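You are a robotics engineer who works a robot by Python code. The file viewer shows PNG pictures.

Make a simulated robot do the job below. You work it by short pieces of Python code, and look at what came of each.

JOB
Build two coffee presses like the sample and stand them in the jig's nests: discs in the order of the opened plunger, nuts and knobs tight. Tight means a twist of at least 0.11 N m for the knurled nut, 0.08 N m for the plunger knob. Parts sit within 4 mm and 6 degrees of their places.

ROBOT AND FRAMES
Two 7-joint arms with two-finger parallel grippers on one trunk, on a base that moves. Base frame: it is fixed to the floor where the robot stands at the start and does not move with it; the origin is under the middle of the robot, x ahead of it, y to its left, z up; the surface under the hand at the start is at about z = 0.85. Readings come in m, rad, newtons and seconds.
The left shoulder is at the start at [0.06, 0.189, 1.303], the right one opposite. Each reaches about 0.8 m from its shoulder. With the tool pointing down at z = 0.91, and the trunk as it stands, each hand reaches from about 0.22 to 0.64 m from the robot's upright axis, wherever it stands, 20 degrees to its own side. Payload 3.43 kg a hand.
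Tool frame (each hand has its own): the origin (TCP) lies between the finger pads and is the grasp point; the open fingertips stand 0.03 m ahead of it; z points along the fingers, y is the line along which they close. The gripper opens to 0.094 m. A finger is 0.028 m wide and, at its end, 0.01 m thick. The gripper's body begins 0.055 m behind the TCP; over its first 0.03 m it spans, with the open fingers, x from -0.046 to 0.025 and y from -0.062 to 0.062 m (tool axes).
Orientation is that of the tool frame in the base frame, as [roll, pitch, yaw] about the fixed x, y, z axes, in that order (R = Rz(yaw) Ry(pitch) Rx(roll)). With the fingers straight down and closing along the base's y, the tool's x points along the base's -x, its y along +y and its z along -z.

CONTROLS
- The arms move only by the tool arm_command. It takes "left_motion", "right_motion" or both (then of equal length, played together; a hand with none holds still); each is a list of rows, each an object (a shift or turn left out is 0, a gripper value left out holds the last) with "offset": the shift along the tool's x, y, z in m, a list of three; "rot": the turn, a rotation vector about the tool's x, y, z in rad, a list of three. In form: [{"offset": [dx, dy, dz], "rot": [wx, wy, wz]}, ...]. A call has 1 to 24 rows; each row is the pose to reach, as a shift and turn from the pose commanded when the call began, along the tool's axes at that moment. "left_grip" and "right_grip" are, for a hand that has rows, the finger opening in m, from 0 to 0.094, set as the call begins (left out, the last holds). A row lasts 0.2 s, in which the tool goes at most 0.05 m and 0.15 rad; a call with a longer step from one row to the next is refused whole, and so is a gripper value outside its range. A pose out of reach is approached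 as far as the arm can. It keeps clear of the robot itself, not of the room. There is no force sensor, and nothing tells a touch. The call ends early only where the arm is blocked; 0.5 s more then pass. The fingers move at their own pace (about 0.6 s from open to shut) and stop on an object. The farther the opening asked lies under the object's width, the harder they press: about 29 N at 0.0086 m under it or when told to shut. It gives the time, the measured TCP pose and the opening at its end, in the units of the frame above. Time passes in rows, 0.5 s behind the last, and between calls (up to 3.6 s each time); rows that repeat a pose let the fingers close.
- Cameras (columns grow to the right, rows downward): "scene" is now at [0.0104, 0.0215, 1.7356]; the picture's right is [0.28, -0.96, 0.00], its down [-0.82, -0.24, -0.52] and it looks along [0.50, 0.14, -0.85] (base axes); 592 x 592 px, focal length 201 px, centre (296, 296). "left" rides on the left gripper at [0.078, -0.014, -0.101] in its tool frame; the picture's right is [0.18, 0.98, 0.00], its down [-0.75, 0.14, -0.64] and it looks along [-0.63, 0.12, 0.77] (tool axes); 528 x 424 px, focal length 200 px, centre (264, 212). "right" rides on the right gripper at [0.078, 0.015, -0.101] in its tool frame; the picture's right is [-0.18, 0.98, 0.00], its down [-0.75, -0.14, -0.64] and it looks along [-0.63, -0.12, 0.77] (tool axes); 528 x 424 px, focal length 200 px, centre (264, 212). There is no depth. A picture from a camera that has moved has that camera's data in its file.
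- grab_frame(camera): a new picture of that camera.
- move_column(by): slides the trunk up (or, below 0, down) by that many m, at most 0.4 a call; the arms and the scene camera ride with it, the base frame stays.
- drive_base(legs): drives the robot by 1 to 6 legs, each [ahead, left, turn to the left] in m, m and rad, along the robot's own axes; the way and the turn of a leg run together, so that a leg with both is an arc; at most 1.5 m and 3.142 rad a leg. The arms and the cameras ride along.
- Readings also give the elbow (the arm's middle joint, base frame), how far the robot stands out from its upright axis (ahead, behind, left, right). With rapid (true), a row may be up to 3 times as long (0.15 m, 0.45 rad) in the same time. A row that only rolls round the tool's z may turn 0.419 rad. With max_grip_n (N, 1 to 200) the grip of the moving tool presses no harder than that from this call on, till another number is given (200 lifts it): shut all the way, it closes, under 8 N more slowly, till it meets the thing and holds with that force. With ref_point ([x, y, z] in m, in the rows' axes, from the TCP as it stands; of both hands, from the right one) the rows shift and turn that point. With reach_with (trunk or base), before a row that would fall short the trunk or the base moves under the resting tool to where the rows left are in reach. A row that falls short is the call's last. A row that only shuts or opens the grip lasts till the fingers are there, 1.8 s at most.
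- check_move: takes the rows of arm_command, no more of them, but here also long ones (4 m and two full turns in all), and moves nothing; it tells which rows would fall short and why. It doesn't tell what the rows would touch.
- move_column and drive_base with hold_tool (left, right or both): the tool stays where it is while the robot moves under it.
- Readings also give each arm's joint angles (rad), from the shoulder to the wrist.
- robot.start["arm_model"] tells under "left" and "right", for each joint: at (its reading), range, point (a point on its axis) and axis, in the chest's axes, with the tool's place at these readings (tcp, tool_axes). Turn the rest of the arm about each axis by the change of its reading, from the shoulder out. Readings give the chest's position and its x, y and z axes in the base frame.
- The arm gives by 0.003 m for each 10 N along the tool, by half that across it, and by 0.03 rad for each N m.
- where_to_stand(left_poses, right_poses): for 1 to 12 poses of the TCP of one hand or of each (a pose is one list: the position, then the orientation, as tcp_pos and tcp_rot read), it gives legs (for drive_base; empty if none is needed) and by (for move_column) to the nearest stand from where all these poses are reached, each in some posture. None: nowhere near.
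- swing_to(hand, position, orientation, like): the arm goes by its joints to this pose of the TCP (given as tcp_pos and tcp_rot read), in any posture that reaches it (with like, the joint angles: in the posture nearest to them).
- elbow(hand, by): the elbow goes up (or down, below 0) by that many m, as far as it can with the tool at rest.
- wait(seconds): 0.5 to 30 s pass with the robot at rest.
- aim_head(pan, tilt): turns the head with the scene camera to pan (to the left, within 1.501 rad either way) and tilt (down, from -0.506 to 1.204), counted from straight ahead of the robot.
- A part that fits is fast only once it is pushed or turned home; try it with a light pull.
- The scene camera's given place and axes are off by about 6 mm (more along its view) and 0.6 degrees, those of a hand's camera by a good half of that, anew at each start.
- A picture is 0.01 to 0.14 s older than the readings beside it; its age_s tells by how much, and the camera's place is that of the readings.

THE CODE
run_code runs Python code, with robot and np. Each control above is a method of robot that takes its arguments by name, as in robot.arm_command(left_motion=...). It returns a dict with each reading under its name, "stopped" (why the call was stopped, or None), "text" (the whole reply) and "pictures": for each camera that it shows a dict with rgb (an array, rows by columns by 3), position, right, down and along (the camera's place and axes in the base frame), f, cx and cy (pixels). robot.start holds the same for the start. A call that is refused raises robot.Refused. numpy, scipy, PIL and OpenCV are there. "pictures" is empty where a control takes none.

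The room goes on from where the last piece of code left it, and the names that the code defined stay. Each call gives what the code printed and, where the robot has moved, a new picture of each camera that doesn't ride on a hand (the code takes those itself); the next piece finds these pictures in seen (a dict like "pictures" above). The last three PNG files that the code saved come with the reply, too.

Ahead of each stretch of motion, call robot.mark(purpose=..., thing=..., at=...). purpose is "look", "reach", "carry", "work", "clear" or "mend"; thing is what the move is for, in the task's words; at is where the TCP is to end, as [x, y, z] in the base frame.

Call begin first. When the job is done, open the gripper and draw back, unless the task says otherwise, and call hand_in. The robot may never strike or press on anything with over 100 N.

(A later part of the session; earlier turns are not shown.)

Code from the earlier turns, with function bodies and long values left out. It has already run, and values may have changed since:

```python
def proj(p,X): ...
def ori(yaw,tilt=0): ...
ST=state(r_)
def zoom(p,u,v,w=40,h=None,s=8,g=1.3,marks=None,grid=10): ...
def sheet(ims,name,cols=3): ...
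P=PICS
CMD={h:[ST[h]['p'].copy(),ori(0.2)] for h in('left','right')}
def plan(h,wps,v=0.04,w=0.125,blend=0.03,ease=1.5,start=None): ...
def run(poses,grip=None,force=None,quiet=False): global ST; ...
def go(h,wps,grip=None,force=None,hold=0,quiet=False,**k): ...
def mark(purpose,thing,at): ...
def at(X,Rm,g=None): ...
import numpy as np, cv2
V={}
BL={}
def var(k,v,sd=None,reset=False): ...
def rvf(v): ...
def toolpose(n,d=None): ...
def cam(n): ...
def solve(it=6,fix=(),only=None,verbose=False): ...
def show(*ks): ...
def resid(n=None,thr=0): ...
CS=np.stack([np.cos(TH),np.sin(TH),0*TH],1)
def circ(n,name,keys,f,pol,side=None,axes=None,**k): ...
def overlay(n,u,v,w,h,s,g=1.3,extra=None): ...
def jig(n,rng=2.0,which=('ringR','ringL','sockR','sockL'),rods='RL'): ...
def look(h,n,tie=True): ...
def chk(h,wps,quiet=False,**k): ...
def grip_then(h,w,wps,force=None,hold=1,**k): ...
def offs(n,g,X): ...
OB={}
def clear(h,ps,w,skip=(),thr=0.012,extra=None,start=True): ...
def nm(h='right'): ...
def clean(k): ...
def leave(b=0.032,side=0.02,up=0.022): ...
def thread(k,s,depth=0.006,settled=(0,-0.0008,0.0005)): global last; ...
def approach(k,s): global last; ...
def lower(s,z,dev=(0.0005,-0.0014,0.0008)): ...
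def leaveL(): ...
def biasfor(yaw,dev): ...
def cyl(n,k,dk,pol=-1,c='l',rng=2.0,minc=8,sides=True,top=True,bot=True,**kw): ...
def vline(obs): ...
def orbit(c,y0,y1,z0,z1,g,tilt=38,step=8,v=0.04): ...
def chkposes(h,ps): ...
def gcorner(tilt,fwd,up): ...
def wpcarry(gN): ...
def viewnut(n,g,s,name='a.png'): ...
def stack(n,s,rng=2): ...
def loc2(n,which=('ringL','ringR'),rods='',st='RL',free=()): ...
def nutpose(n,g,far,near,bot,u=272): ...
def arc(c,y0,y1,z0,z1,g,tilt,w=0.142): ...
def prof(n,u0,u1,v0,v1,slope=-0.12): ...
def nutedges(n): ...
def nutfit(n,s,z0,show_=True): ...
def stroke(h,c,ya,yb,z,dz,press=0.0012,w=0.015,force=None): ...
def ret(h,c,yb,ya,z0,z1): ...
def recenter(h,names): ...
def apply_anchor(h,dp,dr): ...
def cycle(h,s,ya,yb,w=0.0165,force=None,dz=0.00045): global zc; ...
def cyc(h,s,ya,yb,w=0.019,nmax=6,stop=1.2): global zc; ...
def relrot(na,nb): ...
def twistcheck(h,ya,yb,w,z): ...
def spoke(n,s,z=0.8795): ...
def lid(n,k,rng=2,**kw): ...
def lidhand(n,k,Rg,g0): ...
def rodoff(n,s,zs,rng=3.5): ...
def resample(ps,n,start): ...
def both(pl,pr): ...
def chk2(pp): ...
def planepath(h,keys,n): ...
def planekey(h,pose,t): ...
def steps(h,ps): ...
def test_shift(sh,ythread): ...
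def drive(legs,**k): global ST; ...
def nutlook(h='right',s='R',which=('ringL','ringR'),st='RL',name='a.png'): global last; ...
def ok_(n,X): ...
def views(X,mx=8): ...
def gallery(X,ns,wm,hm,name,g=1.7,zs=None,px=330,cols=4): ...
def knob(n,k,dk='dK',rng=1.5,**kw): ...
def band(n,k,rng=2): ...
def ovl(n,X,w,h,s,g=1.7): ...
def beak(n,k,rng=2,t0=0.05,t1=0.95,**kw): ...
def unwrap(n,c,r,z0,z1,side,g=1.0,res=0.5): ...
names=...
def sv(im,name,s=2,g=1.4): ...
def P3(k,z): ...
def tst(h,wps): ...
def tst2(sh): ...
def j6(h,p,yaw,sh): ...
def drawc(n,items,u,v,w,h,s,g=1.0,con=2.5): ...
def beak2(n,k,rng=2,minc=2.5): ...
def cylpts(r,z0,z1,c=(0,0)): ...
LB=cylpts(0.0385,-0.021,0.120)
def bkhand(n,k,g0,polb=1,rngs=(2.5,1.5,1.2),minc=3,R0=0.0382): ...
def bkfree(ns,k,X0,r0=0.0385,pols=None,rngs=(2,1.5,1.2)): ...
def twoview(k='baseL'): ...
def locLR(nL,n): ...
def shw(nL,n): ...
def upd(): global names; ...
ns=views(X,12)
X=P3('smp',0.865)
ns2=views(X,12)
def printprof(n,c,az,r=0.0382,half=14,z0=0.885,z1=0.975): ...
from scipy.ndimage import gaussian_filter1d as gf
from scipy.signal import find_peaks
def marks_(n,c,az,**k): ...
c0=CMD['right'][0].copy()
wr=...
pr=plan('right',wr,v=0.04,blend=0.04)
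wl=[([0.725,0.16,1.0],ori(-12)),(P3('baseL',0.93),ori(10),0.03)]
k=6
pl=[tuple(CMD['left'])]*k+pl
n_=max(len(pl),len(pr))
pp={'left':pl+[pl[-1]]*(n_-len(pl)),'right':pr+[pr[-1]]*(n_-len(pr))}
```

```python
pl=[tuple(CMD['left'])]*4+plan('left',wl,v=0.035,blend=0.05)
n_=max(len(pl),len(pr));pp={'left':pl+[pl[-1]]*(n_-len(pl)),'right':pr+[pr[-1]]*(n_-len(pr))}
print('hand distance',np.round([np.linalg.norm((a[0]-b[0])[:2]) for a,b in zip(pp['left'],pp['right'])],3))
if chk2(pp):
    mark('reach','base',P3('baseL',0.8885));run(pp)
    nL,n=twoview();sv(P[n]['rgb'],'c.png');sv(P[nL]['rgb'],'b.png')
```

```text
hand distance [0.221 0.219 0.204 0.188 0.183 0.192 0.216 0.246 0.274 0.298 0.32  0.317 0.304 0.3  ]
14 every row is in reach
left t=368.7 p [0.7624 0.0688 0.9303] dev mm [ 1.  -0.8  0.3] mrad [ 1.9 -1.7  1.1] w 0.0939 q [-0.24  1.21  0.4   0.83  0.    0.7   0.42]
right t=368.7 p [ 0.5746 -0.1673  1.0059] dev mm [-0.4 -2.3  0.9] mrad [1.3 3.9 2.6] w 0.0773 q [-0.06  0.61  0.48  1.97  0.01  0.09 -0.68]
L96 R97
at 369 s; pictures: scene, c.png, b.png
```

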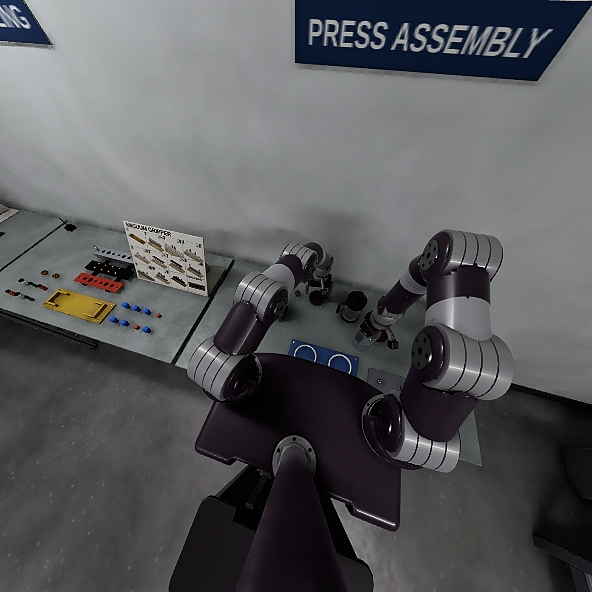

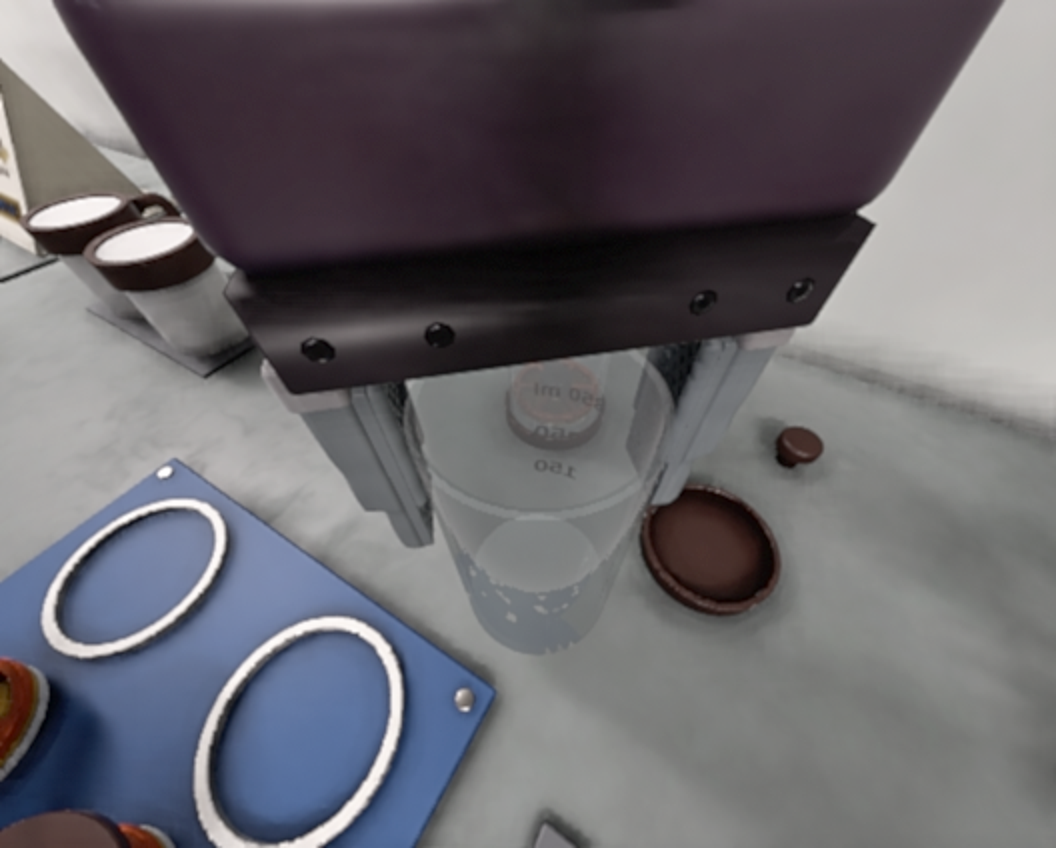

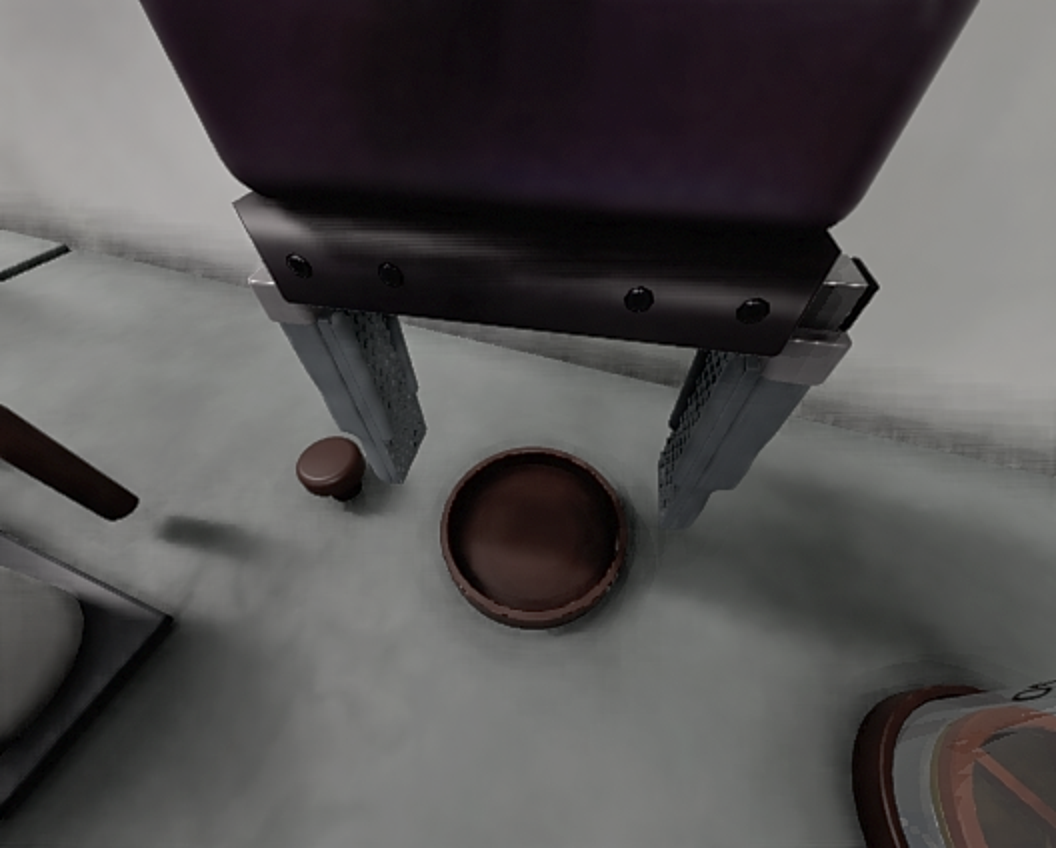

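```python
var('baseL2',V['baseL'].copy()+[0,-0.0015],0.004,reset=True);var('dB2',np.array([0.865,0.014,0.0415]),[0.001,0.001,0.001],reset=True)
n='L96'
for rng in(4,2.5,1.5):
    cyl(n,'baseL2','dB2',rng=rng);knob(n,'knobL',rng=min(rng,2))
    circ(n,'smpb',['smp','dB2'],lambda c,d:([c[0],c[1],d[0]-d[1]],d[2]),-1,'near',rng=rng,minc=8)
    solve(4,only=['d_'+n,'baseL2','dB2'])
resid(n);show('baseL2','dB2','d_'+n)
d=offs(n,np.zeros(3),P3('baseL2',0.93));print(np.round(ori(10).T@d*1e3,1))
u=proj(cam(n),P3('baseL2',0.86))
sheet([ovl(n,P3('baseL2',0.86),110,110,7,2.2),zoom(P[n],u[0],u[1],110,110,7,2.6)],'a.png',2)
```

```text
('L96', 'cmd', 'c') 6 rms 0.33 [ 0.4  0.4 -0.3  0.5  0.2  0.2]
('L96', 'baseL2t', 'e') 37 rms 0.29 
('L96', 'baseL2b', 'e') 18 rms 0.28 
('L96', 'baseL2s1', 'e') 40 rms 0.39 
('L96', 'knobLc1', 'e') 40 rms 0.41 
('L96', 'knobLt', 'e') 21 rms 0.69 
('L96', 'smpb', 'e') 15 rms 0.34 
baseL2 [760.8  67.9] +- [0.3 0.4]
dB2 [865.3  13.7  42.2] +- [0.7 0.7 0.2]
d_L96 [-0.9  0.3 -0.1 -0.1  0.   0.2] +- [0.1 0.3 0.4 1.2 1.3 0.9]
part-target mm [ 1.58  1.17 -0.01]  true-cmd mm [ 0.88 -0.46 -0.01] mrad [0.9 0.2 0.2]
[-1.8  0.9  0. ]
at 369 s; pictures: a.png
```

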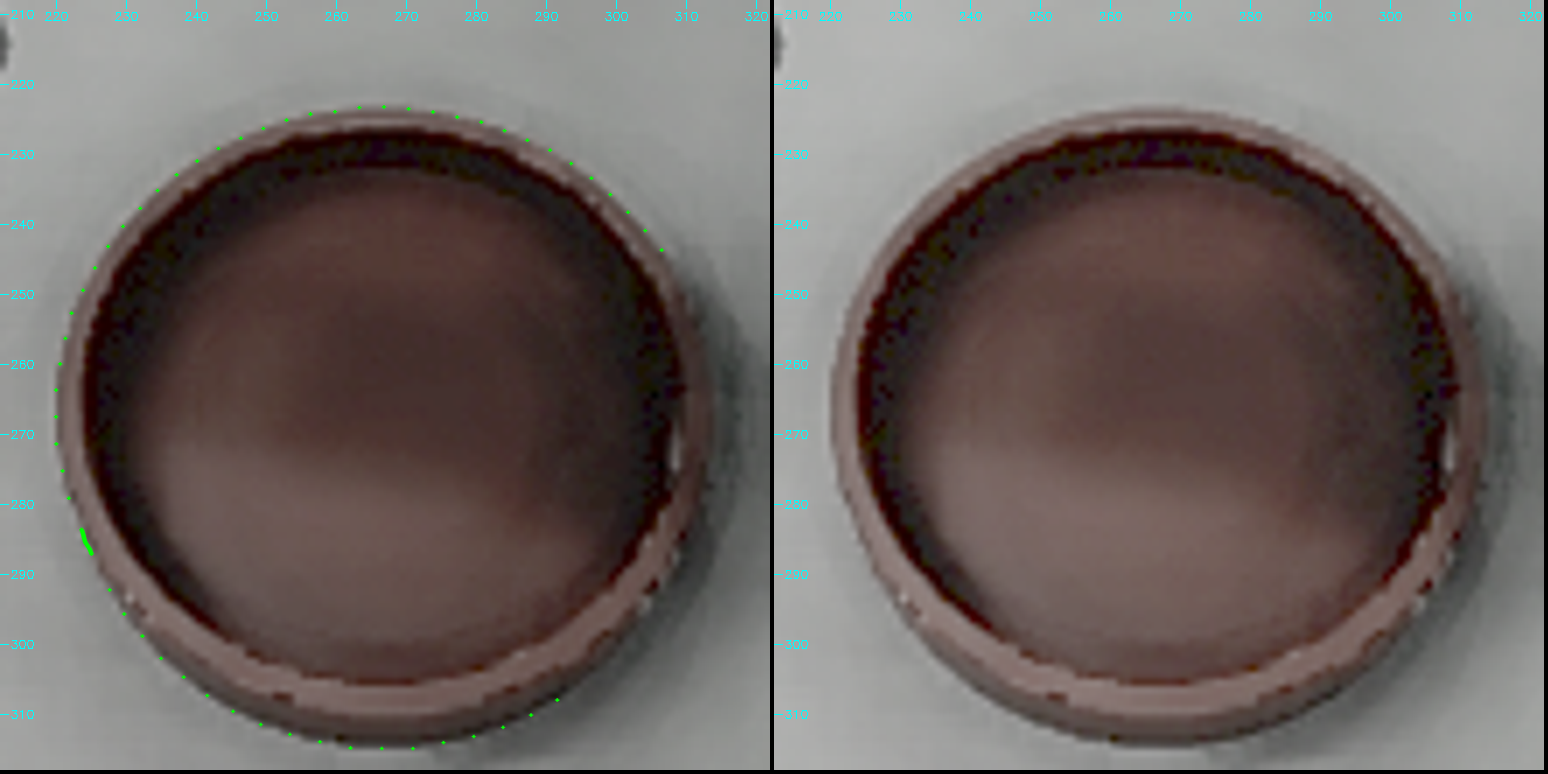

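```python
c0=CMD['left'][0].copy();Rl=CMD['left'][1]
tgt=np.r_[c0[:2]-d[:2],0.888]
mark('reach','base',tgt);go('left',[(np.r_[tgt[:2],0.912],Rl,0.018),(tgt,Rl,0.012)],blend=0)
n=nm('left');look('left',n);print(n)
for rng in(3,2,1.5):
    cyl(n,'baseL2','dB2',rng=rng);knob(n,'knobL',rng=min(rng,2));solve(4,only=['d_'+n])
d=offs(n,np.zeros(3),P3('baseL2',0.888));print(np.round(ori(10).T@d*1e3,1));sv(P[n]['rgb'],'b.png')
```

```text
left t=370.1 p [0.7594 0.0691 0.8875] dev mm [-0.5  0.7 -0.5] mrad [1.6 0.3 1.1] w 0.0939 q [-0.25  1.35  0.37  0.74  0.    0.68  0.42]
L98
part-target mm [-1.29  0.91 -0.2 ]  true-cmd mm [-0.41  0.45 -0.2 ] mrad [1.2 0.9 0.4]
[1.1 1.1 0.2]
at 370 s; pictures: scene, b.png
```

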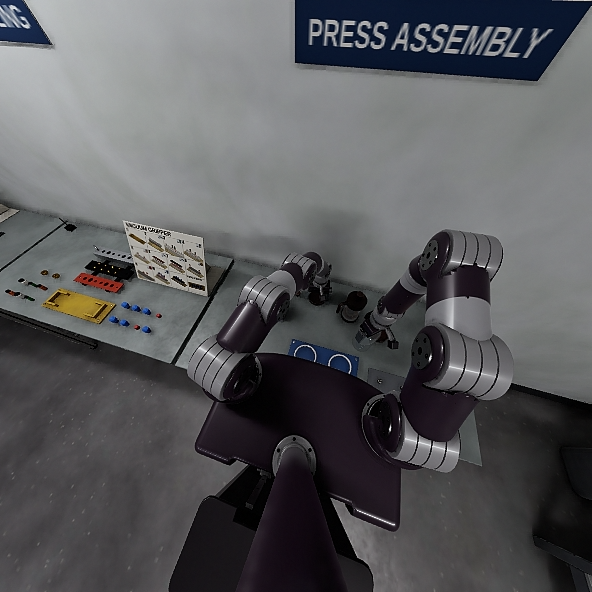

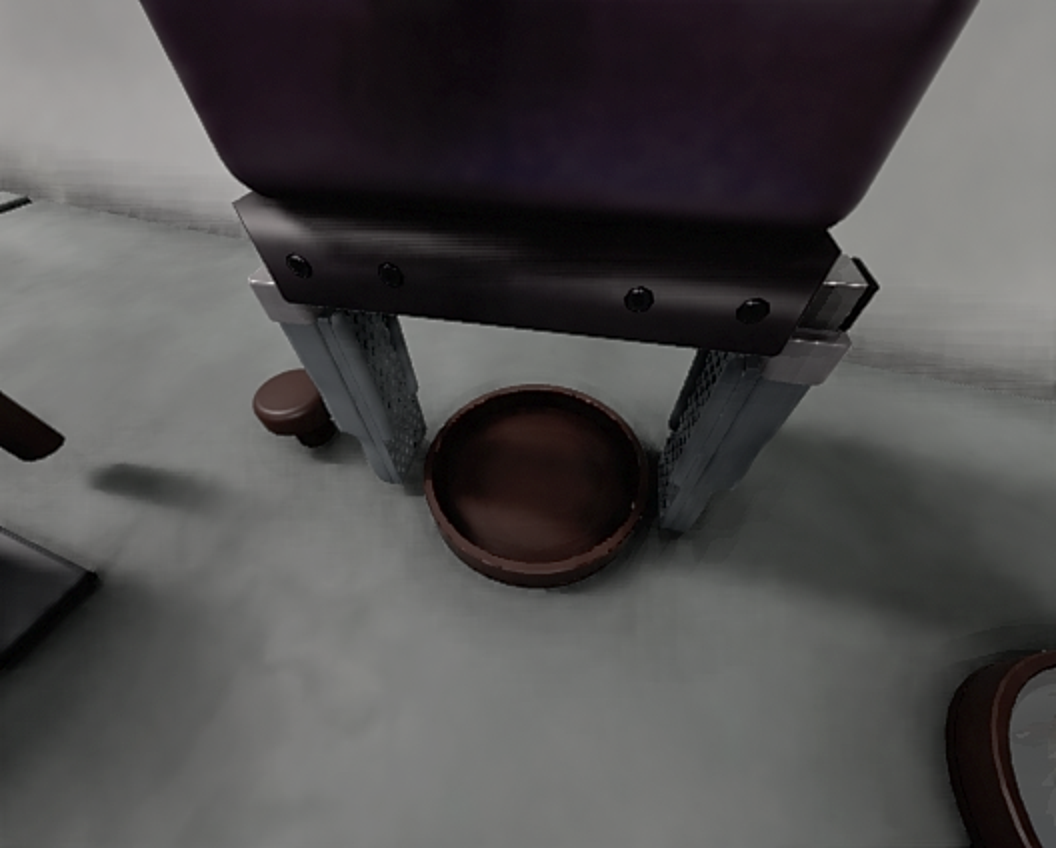

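```python
OB.pop('baseL',None);c0=CMD['left'][0].copy()
LBase=cylpts(0.042,0.023,0.037)
gB=np.array([-0.0011,0,0.037])
pe=at(P3('ringL',0.8715),ori(36),gB)
wps=[(c0+[0,0,0.025],ori(10),0.015),([0.62,0.078,0.92],ori(18)),(pe[0]+[0.025,0.003,0.005],ori(36)),(pe[0],pe[1],0.015)]
ps=plan('left',wps,v=0.04,blend=0.03);m=clear('left',ps[1:],0.084,thr=0.03,extra=LBase,start=False)
if chk('left',wps,v=0.04,blend=0.03) and m>0.005:
    mark('reach','base',c0);grip_then('left',0.076,[])
    if 0.08<ST['left']['w']<0.088:
        mark('carry','base',pe[0]);go('left',wps,v=0.04,blend=0.03)
        nL,n=twoview();sv(P[n]['rgb'],'c.png');sv(P[nL]['rgb'],'b.png')
```

```text
clear: {'finger-floor': (np.float64(19.5), 9), 'load-floor': (np.float64(12.5), 9), 'load-ringL': (np.float64(6.5), 9), 'finger-ringL': (np.float64(13.5), 9), 'load-lidL': (np.float64(6.7), 9), 'load-stackL': (np.float64(13.6), 9), 'finger-lidL': (np.float64(23.3), 9), 'load-sockL': (np.float64(23.5), 9), 'cam-rodL': (np.float64(28.8), 9)}
12 rows: every row is in reach
left t=370.8 p [0.7596 0.0685 0.8874] dev mm [-0.3  0.1 -0.6] mrad [3.5 0.6 1.1] w 0.0828 q [-0.25  1.35  0.37  0.74  0.    0.68  0.42]
left t=373.7 p [0.4574 0.0469 0.9087] dev mm [-0.8 -1.3  0.2] mrad [-0.7 -1.7 -4.7] w 0.0828 q [-0.66  0.36  1.42  1.37  0.16 -0.01  1.12]
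L99 R100
at 374 s; pictures: scene, c.png, b.png
```

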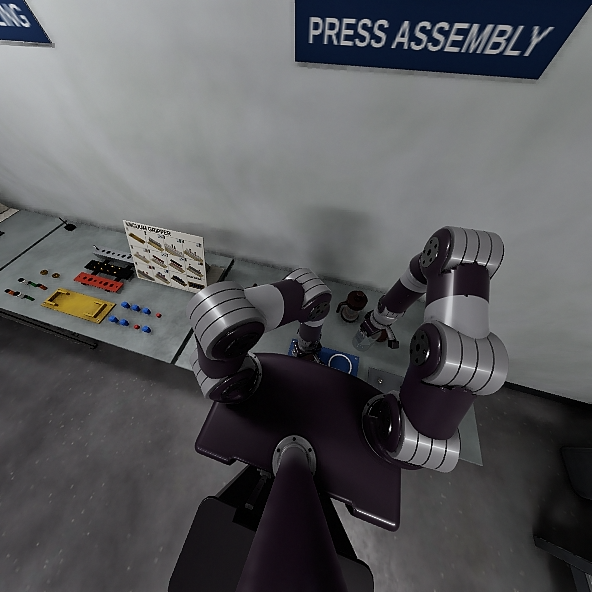

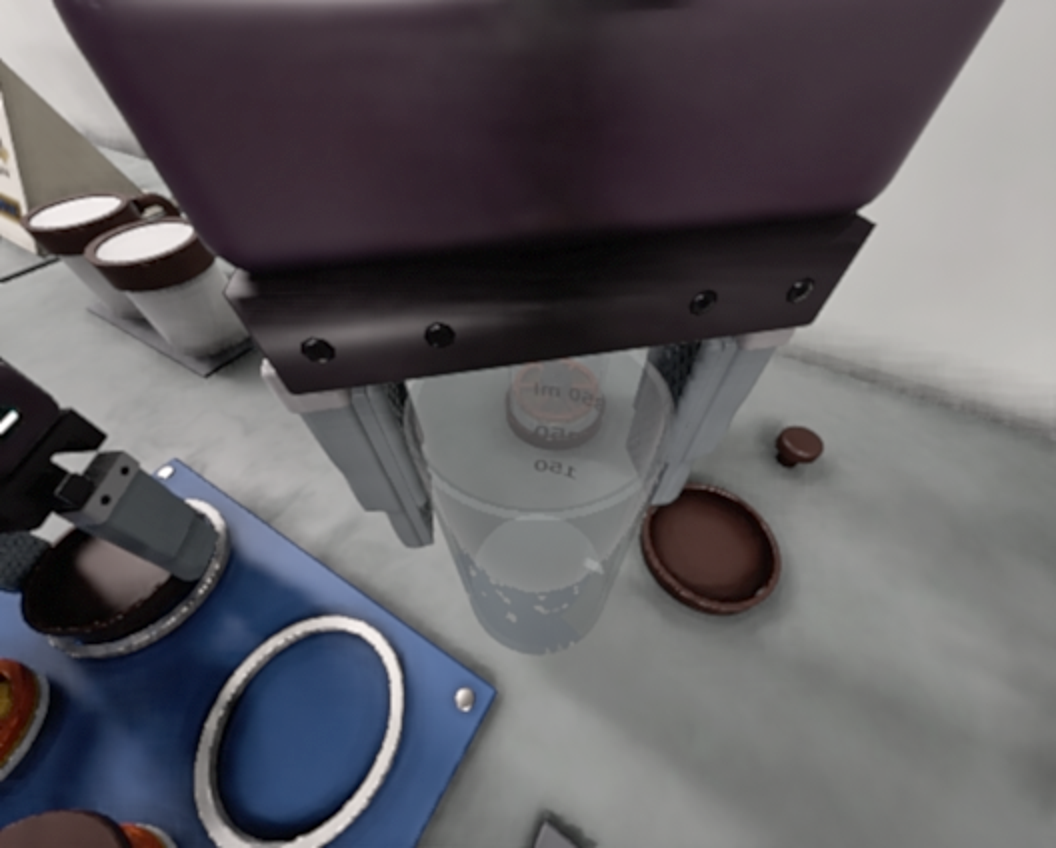

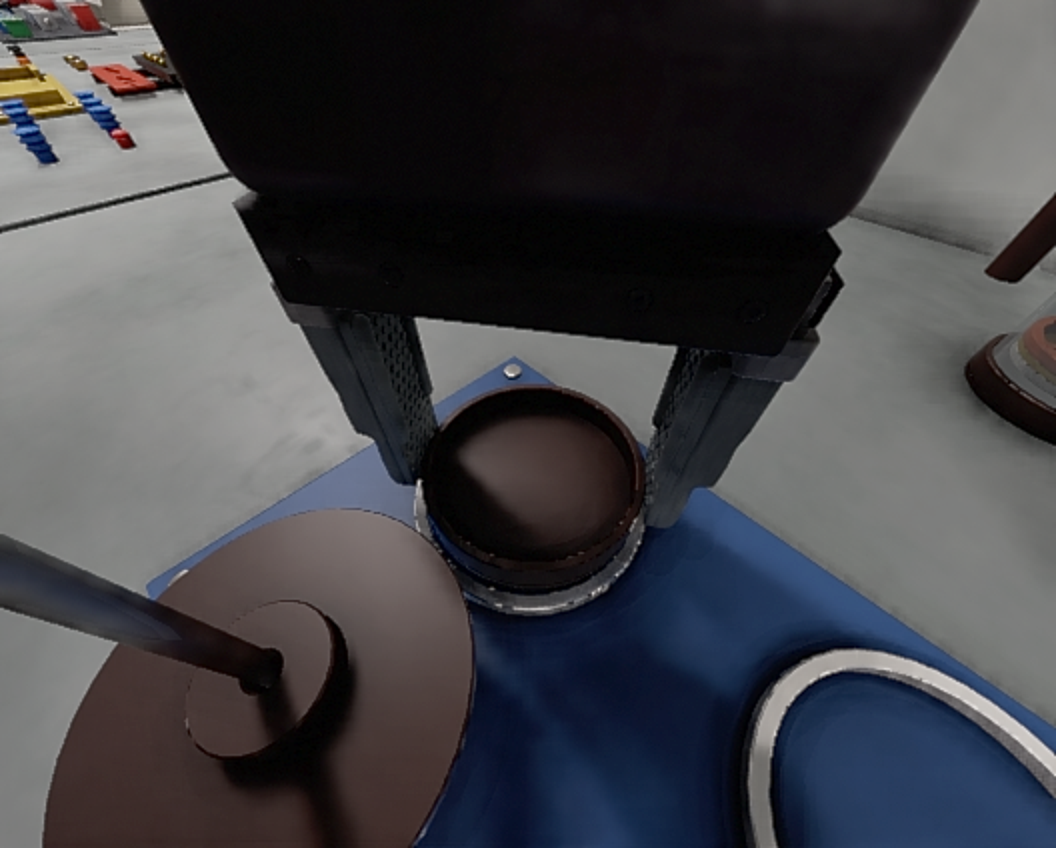

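```python
def basehand(n,k,g0,rngs=(2.5,1.5,1.2),near=True):
    clean(k);var(k,np.r_[g0,0,0],[0.002,0.002,0.0004,0.004,0.004],reset=True);n2=n+'h';P[n2]=dict(P[n]);var('d_'+n2,np.zeros(6),1e-7);t,Rt=toolpose(n2);d=V['dB2'].copy()
    Rz=Rt@ori(0).T;lat=np.abs(CS[:,1])
    def f(g,dz,r):
        A=Rt@rvf([g[4],g[3],0])@ori(0).T;return t+Rt@g[:3]+A[:,2]*dz,r,A
    for rng in rngs:
        circ(n2,'bt',[k],lambda g:f(g,d[1],d[2]),-1,'far',rng=rng,minc=8,mask=False,sel=lat<0.8)
        solve(4,only=[k])
    show(k);return V[k].copy()
nL,n='L99','R100'
for rng in(3,2,1.5):
    jig(nL,rng,which=('ringL','ringR'),rods='');jig(n,rng,which=('ringL','ringR'),rods='');cyl(n,'baseR','dB',rng=rng)
    solve(4,only=['d_'+nL,'d_'+n])
resid(nL);resid(n)
g1=basehand(nL,'hbs1',gB)
d=offs(nL,g1[:3],P3('ringL',0.859));t,Rt=toolpose(nL);Xb=t+Rt@g1[:3]
it=[(Xb,0.042,(255,0,0)),(Xb+[0,0,0.014],0.042,(0,255,0))]
u=proj(cam(nL),Xb);uR=proj(cam(n),Xb)
sheet([drawc(nL,it,u[0],u[1],140,140,5,con=2),ovl(nL,Xb,140,140,5,2),drawc(n,it,uR[0],uR[1],140,140,5,con=1.6),ovl(n,Xb,140,140,5,2)],'a.png',2)
```

```text
('L99', 'cmd', 'c') 6 rms 0.69 [ 0.  -0.5  0.2  0.1 -0.  -1.6]
('L99', 'ringLo', 'e') 16 rms 0.97 
('L99', 'ringLi', 'e') 15 rms 1.96 
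('L99', 'ringRo', 'e') 30 rms 1.25 
('L99', 'ringRi', 'e') 30 rms 0.47 
('R100', 'cmd', 'c') 6 rms 1.18 [ 0.  -1.7  1.   0.9  1.9  0.1]
('R100', 'ringLo', 'e') 23 rms 0.87 
('R100', 'ringLi', 'e') 23 rms 1.41 
('R100', 'ringRo', 'e') 60 rms 0.63 
('R100', 'ringRi', 'e') 67 rms 0.82 
('R100', 'baseRt', 'e') 26 rms 1.11 
('R100', 'baseRb', 'e') 29 rms 0.62 
('R100', 'baseRs1', 'e') 23 rms 0.42 
('R100', 'baseRs-1', 'e') 40 rms 0.32 
hbs1 [-0.4 -1.8 37.1  0.   0.7] +- [0.5 0.2 0.4 4.  4. ]
part-target mm [ 0.95 -3.28 12.87]  true-cmd mm [ 0.44 -1.43  0.44] mrad [-0.2 -0.6 -5.1]
at 374 s; pictures: a.png
```

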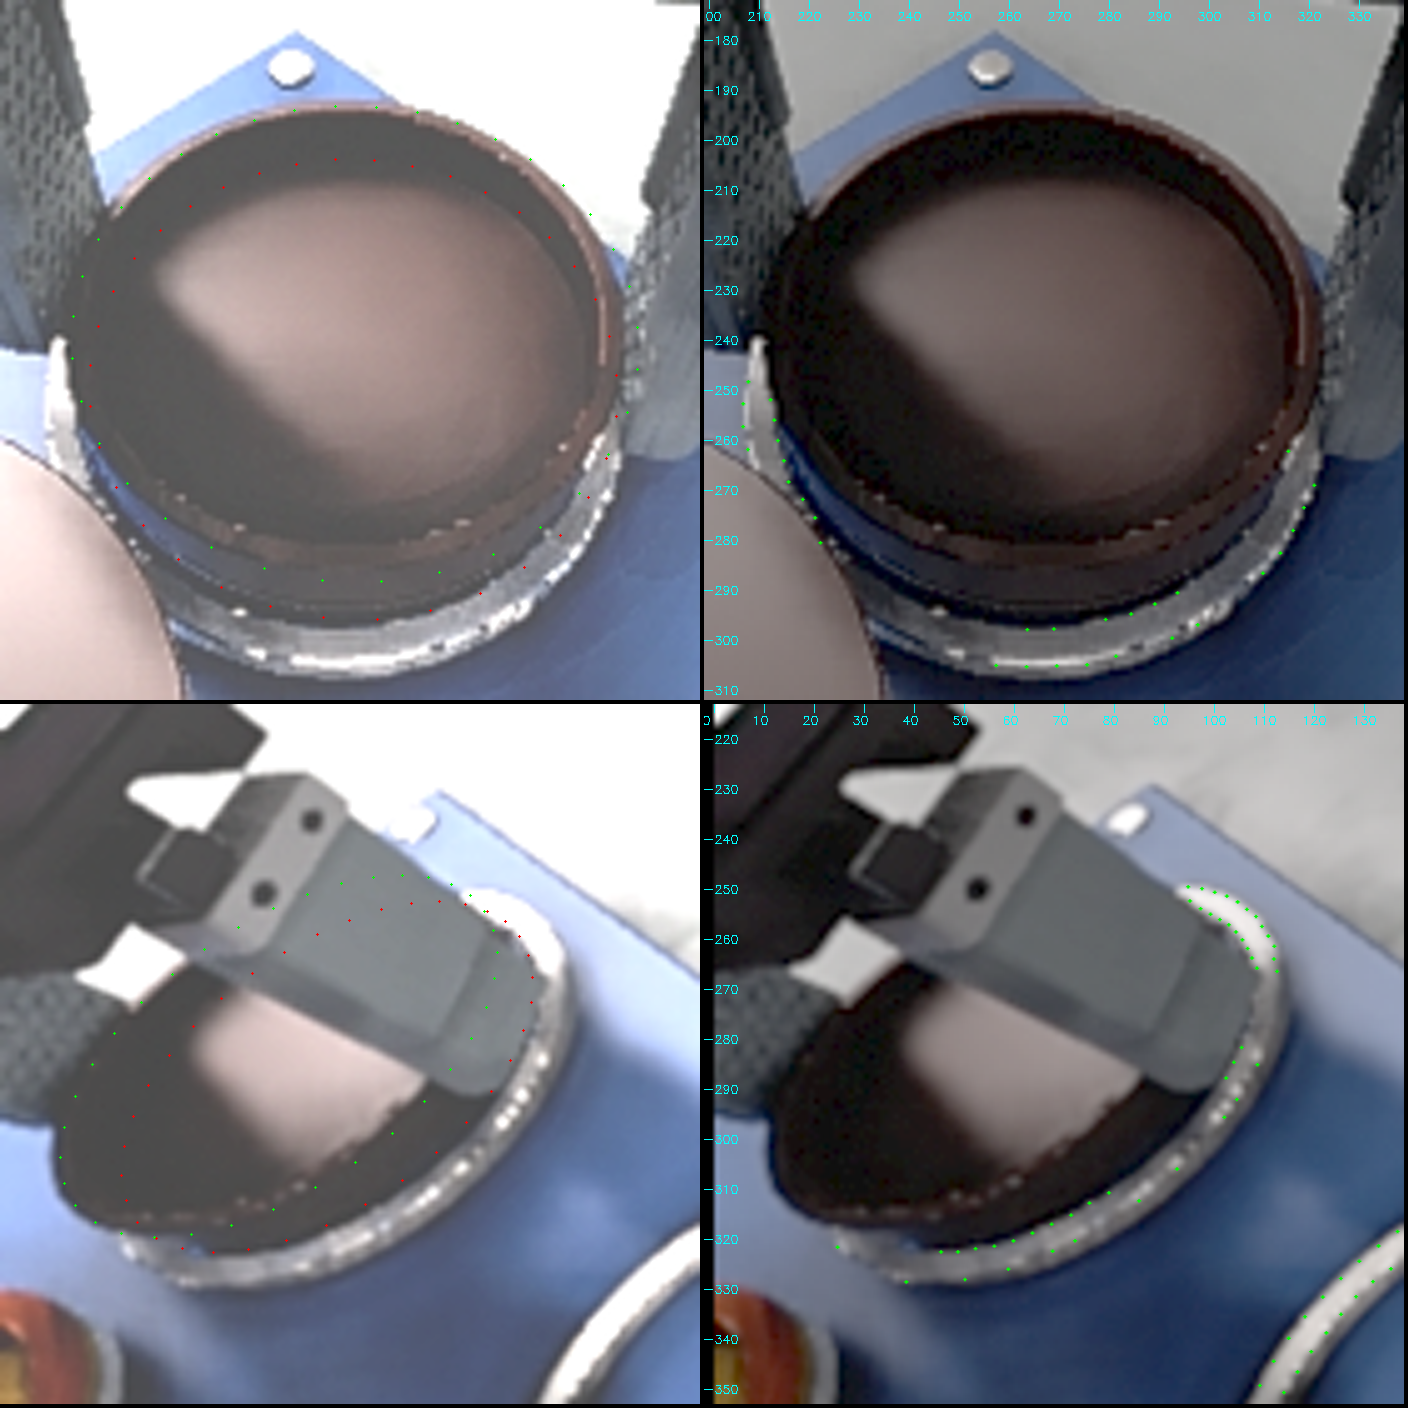

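```python
def basehand(n,k,g0,rngs=(3,2,1.5,1.2)):
    clean(k);var(k,np.r_[g0,0,0],[0.002,0.001,0.0004,0.004,0.004],reset=True);n2=n+'h';P[n2]=dict(P[n]);var('d_'+n2,np.zeros(6),1e-7);t,Rt=toolpose(n2);d=V['dB2'].copy()
    for kk in list(BL):
        if kk[0]==n2: del BL[kk]
    def f(g,dz,r):
        A=Rt@rvf([g[4],g[3],0])@ori(0).T;return t+Rt@g[:3]+A[:,2]*dz,r,A
    for rng in rngs:
        circ(n2,'bt',[k],lambda g:f(g,d[1],d[2]),-1,rng=rng,minc=8,mask=False,sel=(CS[:,0]>0.35)&(np.abs(CS[:,1])<0.88))
        solve(4,only=[k])
    show(k);resid(n2);return V[k].copy()
g1=basehand(nL,'hbs1',gB)
t,Rt=toolpose(nL);Xb=t+Rt@g1[:3];it=[(Xb,0.042,(255,0,0)),(Xb+[0,0,0.0137],0.0422,(0,255,0))]
t2,R2=toolpose(nL+'h');u2=proj(cam(nL+'h'),t2+R2@g1[:3]);u=proj(cam(nL),Xb);print(u,u2)
sheet([drawc(nL,it,u[0],u[1],140,140,6,con=2.5),overlay(nL+'h',u[0],u[1],140,140,6,2.2)],'a.png',2)
print(np.round(cam(nL)['position']-t,4),np.round(Rt.T@(cam(nL)['position']-t),4),np.round(R2.T@(cam(nL+'h')['position']-t2),4))
```

```text
hbs1 [-0.4 -1.5 37.2 -0.1  1.3] +- [0.5 0.2 0.4 4.  4. ]
('L99h', 'bt', 'e') 25 rms 1.46 
[268.2265 242.2394] [268.2265 242.2394]
[-0.0607 -0.0611  0.1019] [ 0.0849 -0.0143 -0.1019] [ 0.0849 -0.0143 -0.1019]
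at 374 s; pictures: a.png
```

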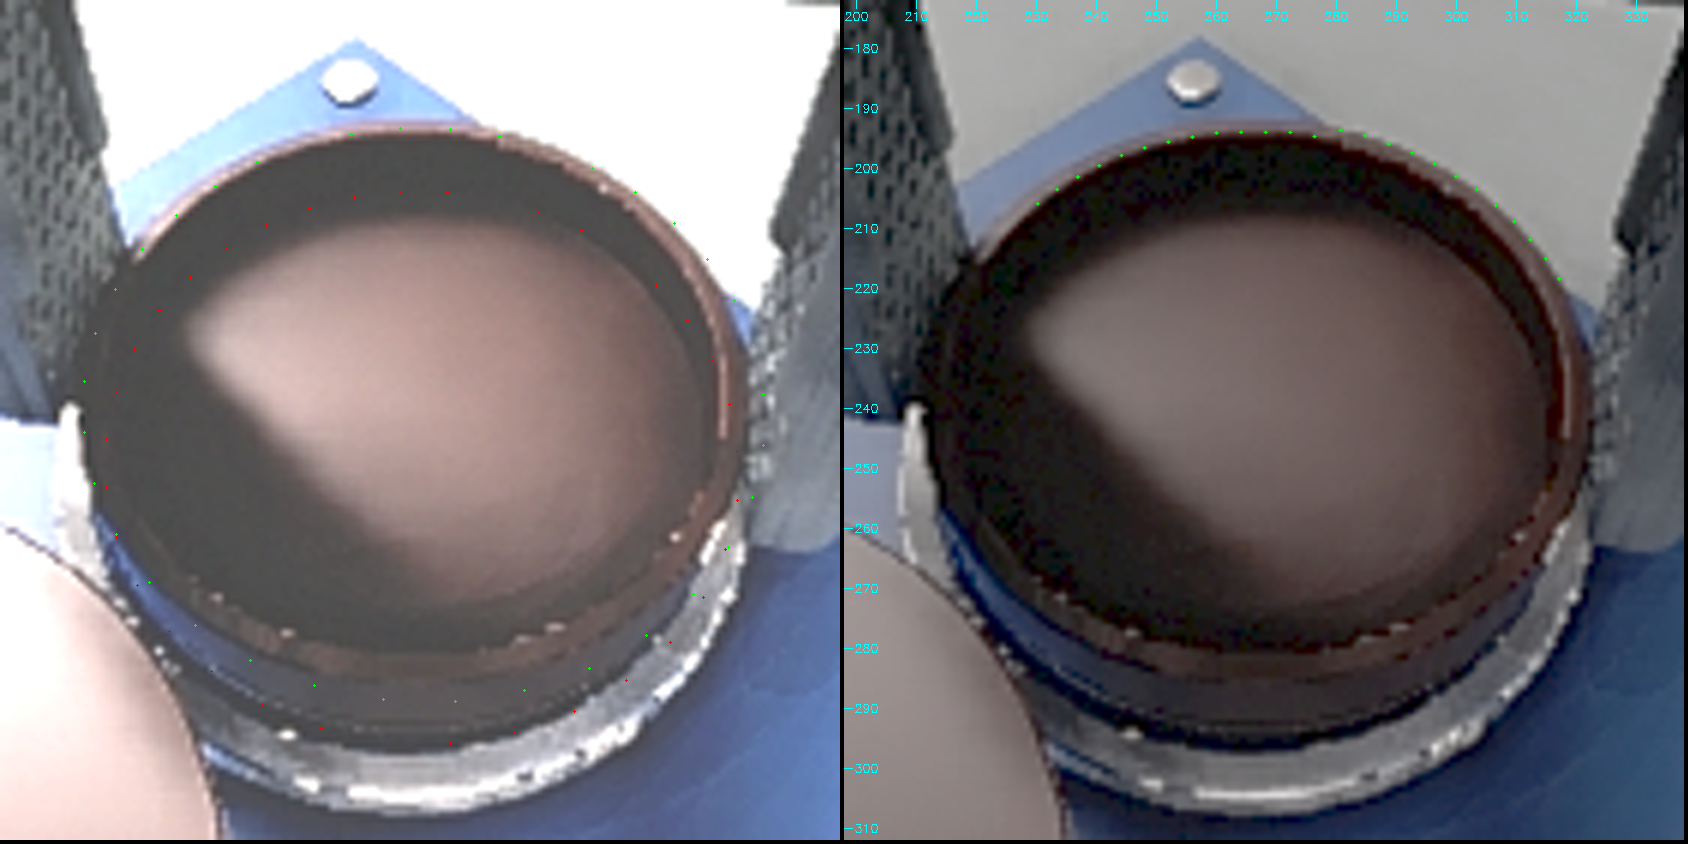

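```python
def basehand(n,k,g0,ri=None,rngs=(3,2,1.5,1.2),sdz=0.0003):
    clean(k);var(k,np.r_[g0,0,0,ri or 0.0385],[0.002,0.001,sdz,0.004,0.004,0.001 if ri is None else 0.0001],reset=True);n2=n+'h';P[n2]=dict(P[n]);var('d_'+n2,np.zeros(6),1e-7);t,Rt=toolpose(n2);d=V['dB2'].copy()
    for kk in list(BL):
        if kk[0]==n2: del BL[kk]
    def f(g,dz,r):
        A=Rt@rvf([g[4],g[3],0])@ori(0).T;return t+Rt@g[:3]+A[:,2]*dz,r,A
    for rng in rngs:
        circ(n2,'bi',[k],lambda g:f(g,d[1],g[5]),-1,rng=rng,minc=4,mask=False)
        solve(4,only=[k])
    show(k);resid(n2);return V[k].copy()
g0=basehand('L98','hbs0',[-0.0011,-0.0011,0.0362])
g1=basehand(nL,'hbs1',[-0.0011,0,0.0362],ri=g0[5])
t,Rt=toolpose('L98');print('L98 expected',Rt.T@(P3('baseL2',0.8516)-t))
sheet([overlay('L98h',u[0],u[1],140,140,6,2.2),overlay(nL+'h',u[0],u[1],140,140,6,2.2)],'a.png',2)
d=offs(nL,g1[:3],P3('ringL',0.859))
```

```text
hbs0 [-3.  -1.1 36.1 -0.6 -0.6 40.6] +- [0.2 0.2 0.3 3.8 3.6 0.2]
('L98h', 'bi', 'e') 56 rms 1.34 
hbs1 [-1.3 -1.5 36.1 -0.   0.6 40.6] +- [0.3 0.1 0.3 3.9 3.8 0.1]
('L99h', 'bi', 'e') 40 rms 1.22 
L98 expected [-0.0011 -0.0012  0.0362]
part-target mm [ 1.5  -2.51 13.82]  true-cmd mm [ 0.44 -1.43  0.44] mrad [-0.2 -0.6 -5.1]
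at 374 s; pictures: a.png
```

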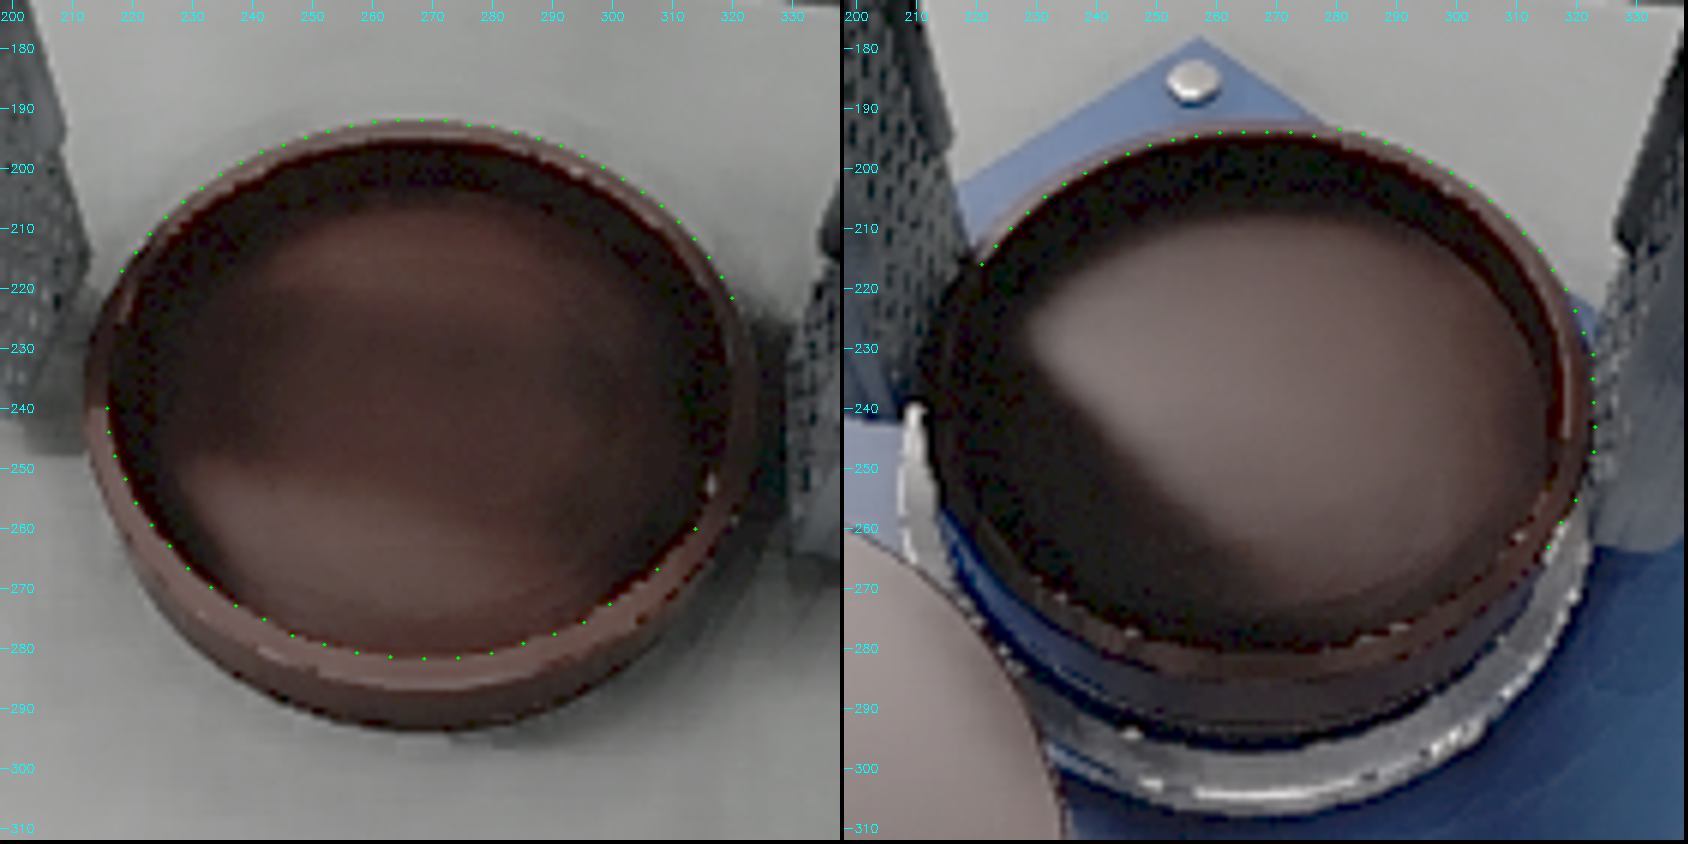

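```python
g1=np.array([-0.0014,0,0.0365]);t,Rt=toolpose(nL);Xb=t+Rt@g1
print({k:V[k] for k in V if k.startswith('dR') or k.startswith('ring') or k=='dJ' or k=='jig'})
it=[(Xb+[0,0,0.0137],0.042,(0,255,0)),(Xb,0.042,(255,0,0)),(P3('ringL',0.8646),0.0477,(255,255,0)),(P3('ringL',0.8646),0.0428,(0,255,255)),(P3('ringL',0.859),0.0477,(255,0,255))]
sheet([drawc(nL,it,u[0],u[1],140,140,6,con=2.5),drawc(n,it,uR[0],uR[1],140,140,6,con=1.5)],'a.png',2)
d=offs(nL,g1,P3('ringL',0.859))
```

```text
{'ringR': array([ 0.4605, -0.1011]), 'ringL': array([0.4591, 0.0489]), 'ringd': array([0.8646, 0.0477, 0.0428])}
part-target mm [ 0.69 -1.25 13.44]  true-cmd mm [ 0.45 -1.43  0.44] mrad [-0.2 -0.6 -5.1]
at 374 s; pictures: a.png
```

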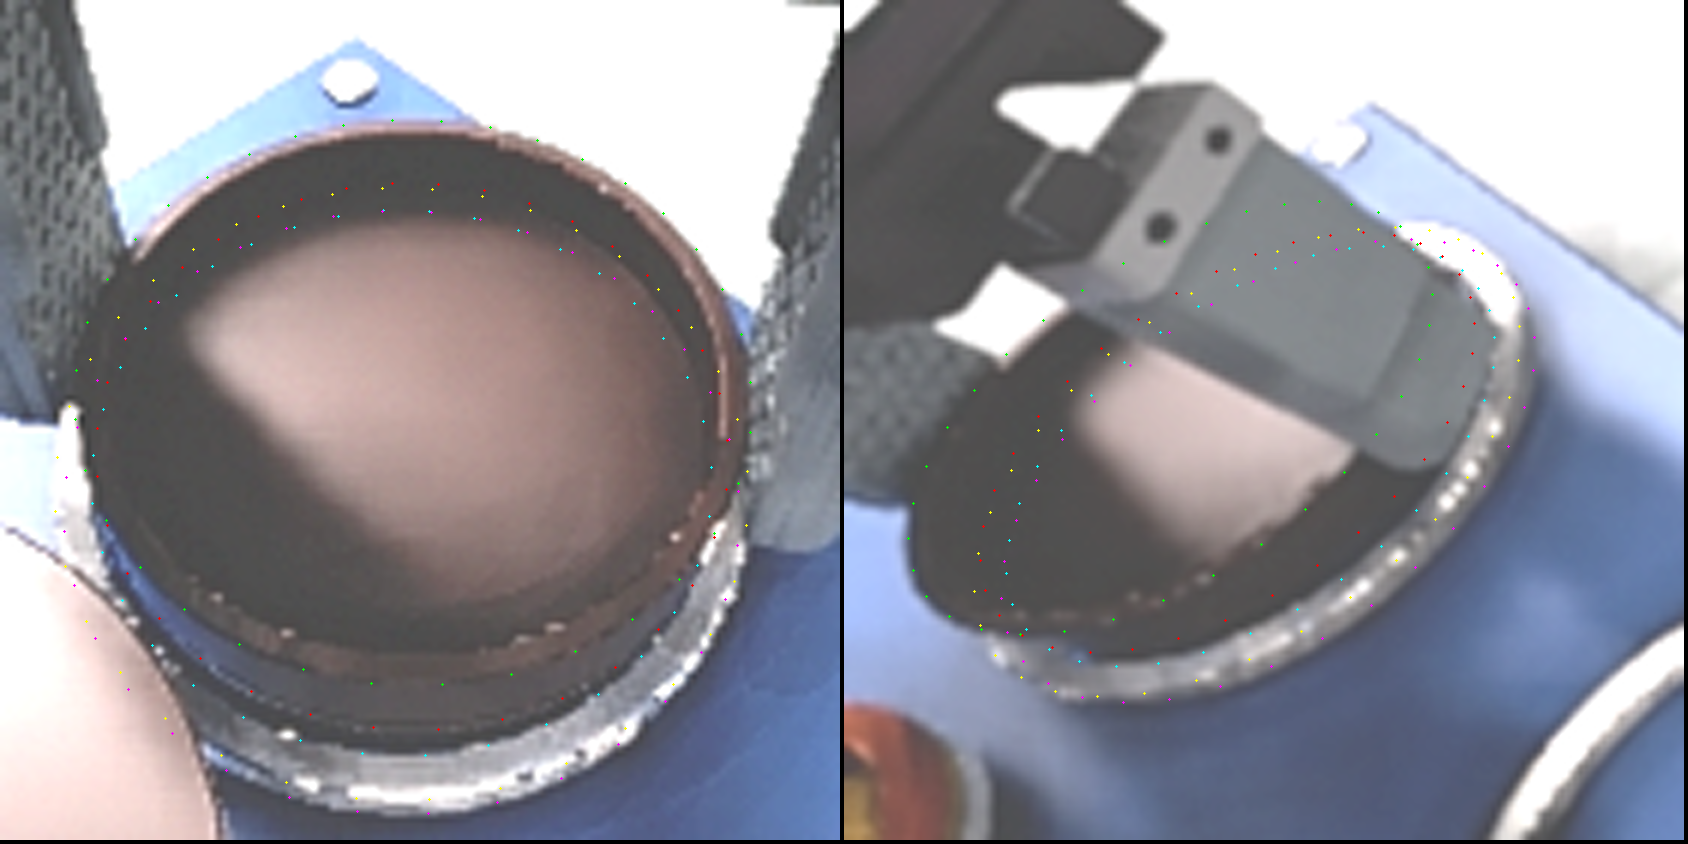

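```python
c0=CMD['left'][0].copy();Rl=CMD['left'][1];xy=c0[:2]-d[:2]
wps=[(np.r_[xy,c0[2]-0.004],Rl,0.005),(np.r_[xy,c0[2]-0.0112],Rl,0.0035)]
mark('carry','base',np.r_[xy,c0[2]-0.0135]);go('left',wps,blend=0)
nL,n=twoview()
for rng in(3,2,1.5):
    jig(nL,rng,which=('ringL','ringR'),rods='');jig(n,rng,which=('ringL','ringR'),rods='');cyl(n,'baseR','dB',rng=rng)
    solve(4,only=['d_'+nL,'d_'+n])
d=offs(nL,g1,P3('ringL',0.859));t,Rt=toolpose(nL);Xb=t+Rt@g1
it=[(Xb+[0,0,0.0137],0.042,(0,255,0)),(P3('ringL',0.8646),0.0477,(255,255,0))]
u=proj(cam(nL),Xb);uR=proj(cam(n),Xb)
sheet([drawc(nL,it,u[0],u[1],140,140,6,con=2.5),drawc(n,it,uR[0],uR[1],140,140,6,con=1.5)],'a.png',2)
```

```text
left t=375.1 p [0.458  0.0478 0.8993] dev mm [ 0.5 -1.7  2. ] mrad [-0.7 -1.7 -4.7] w 0.0828 q [-0.65  0.37  1.48  1.3   0.16 -0.    1.12]
L101 R102
part-target mm [-0.12  0.94  2.99]  true-cmd mm [ 0.33 -0.49  1.19] mrad [-1.  -1.2 -5.2]
at 375 s; pictures: scene, a.png
```

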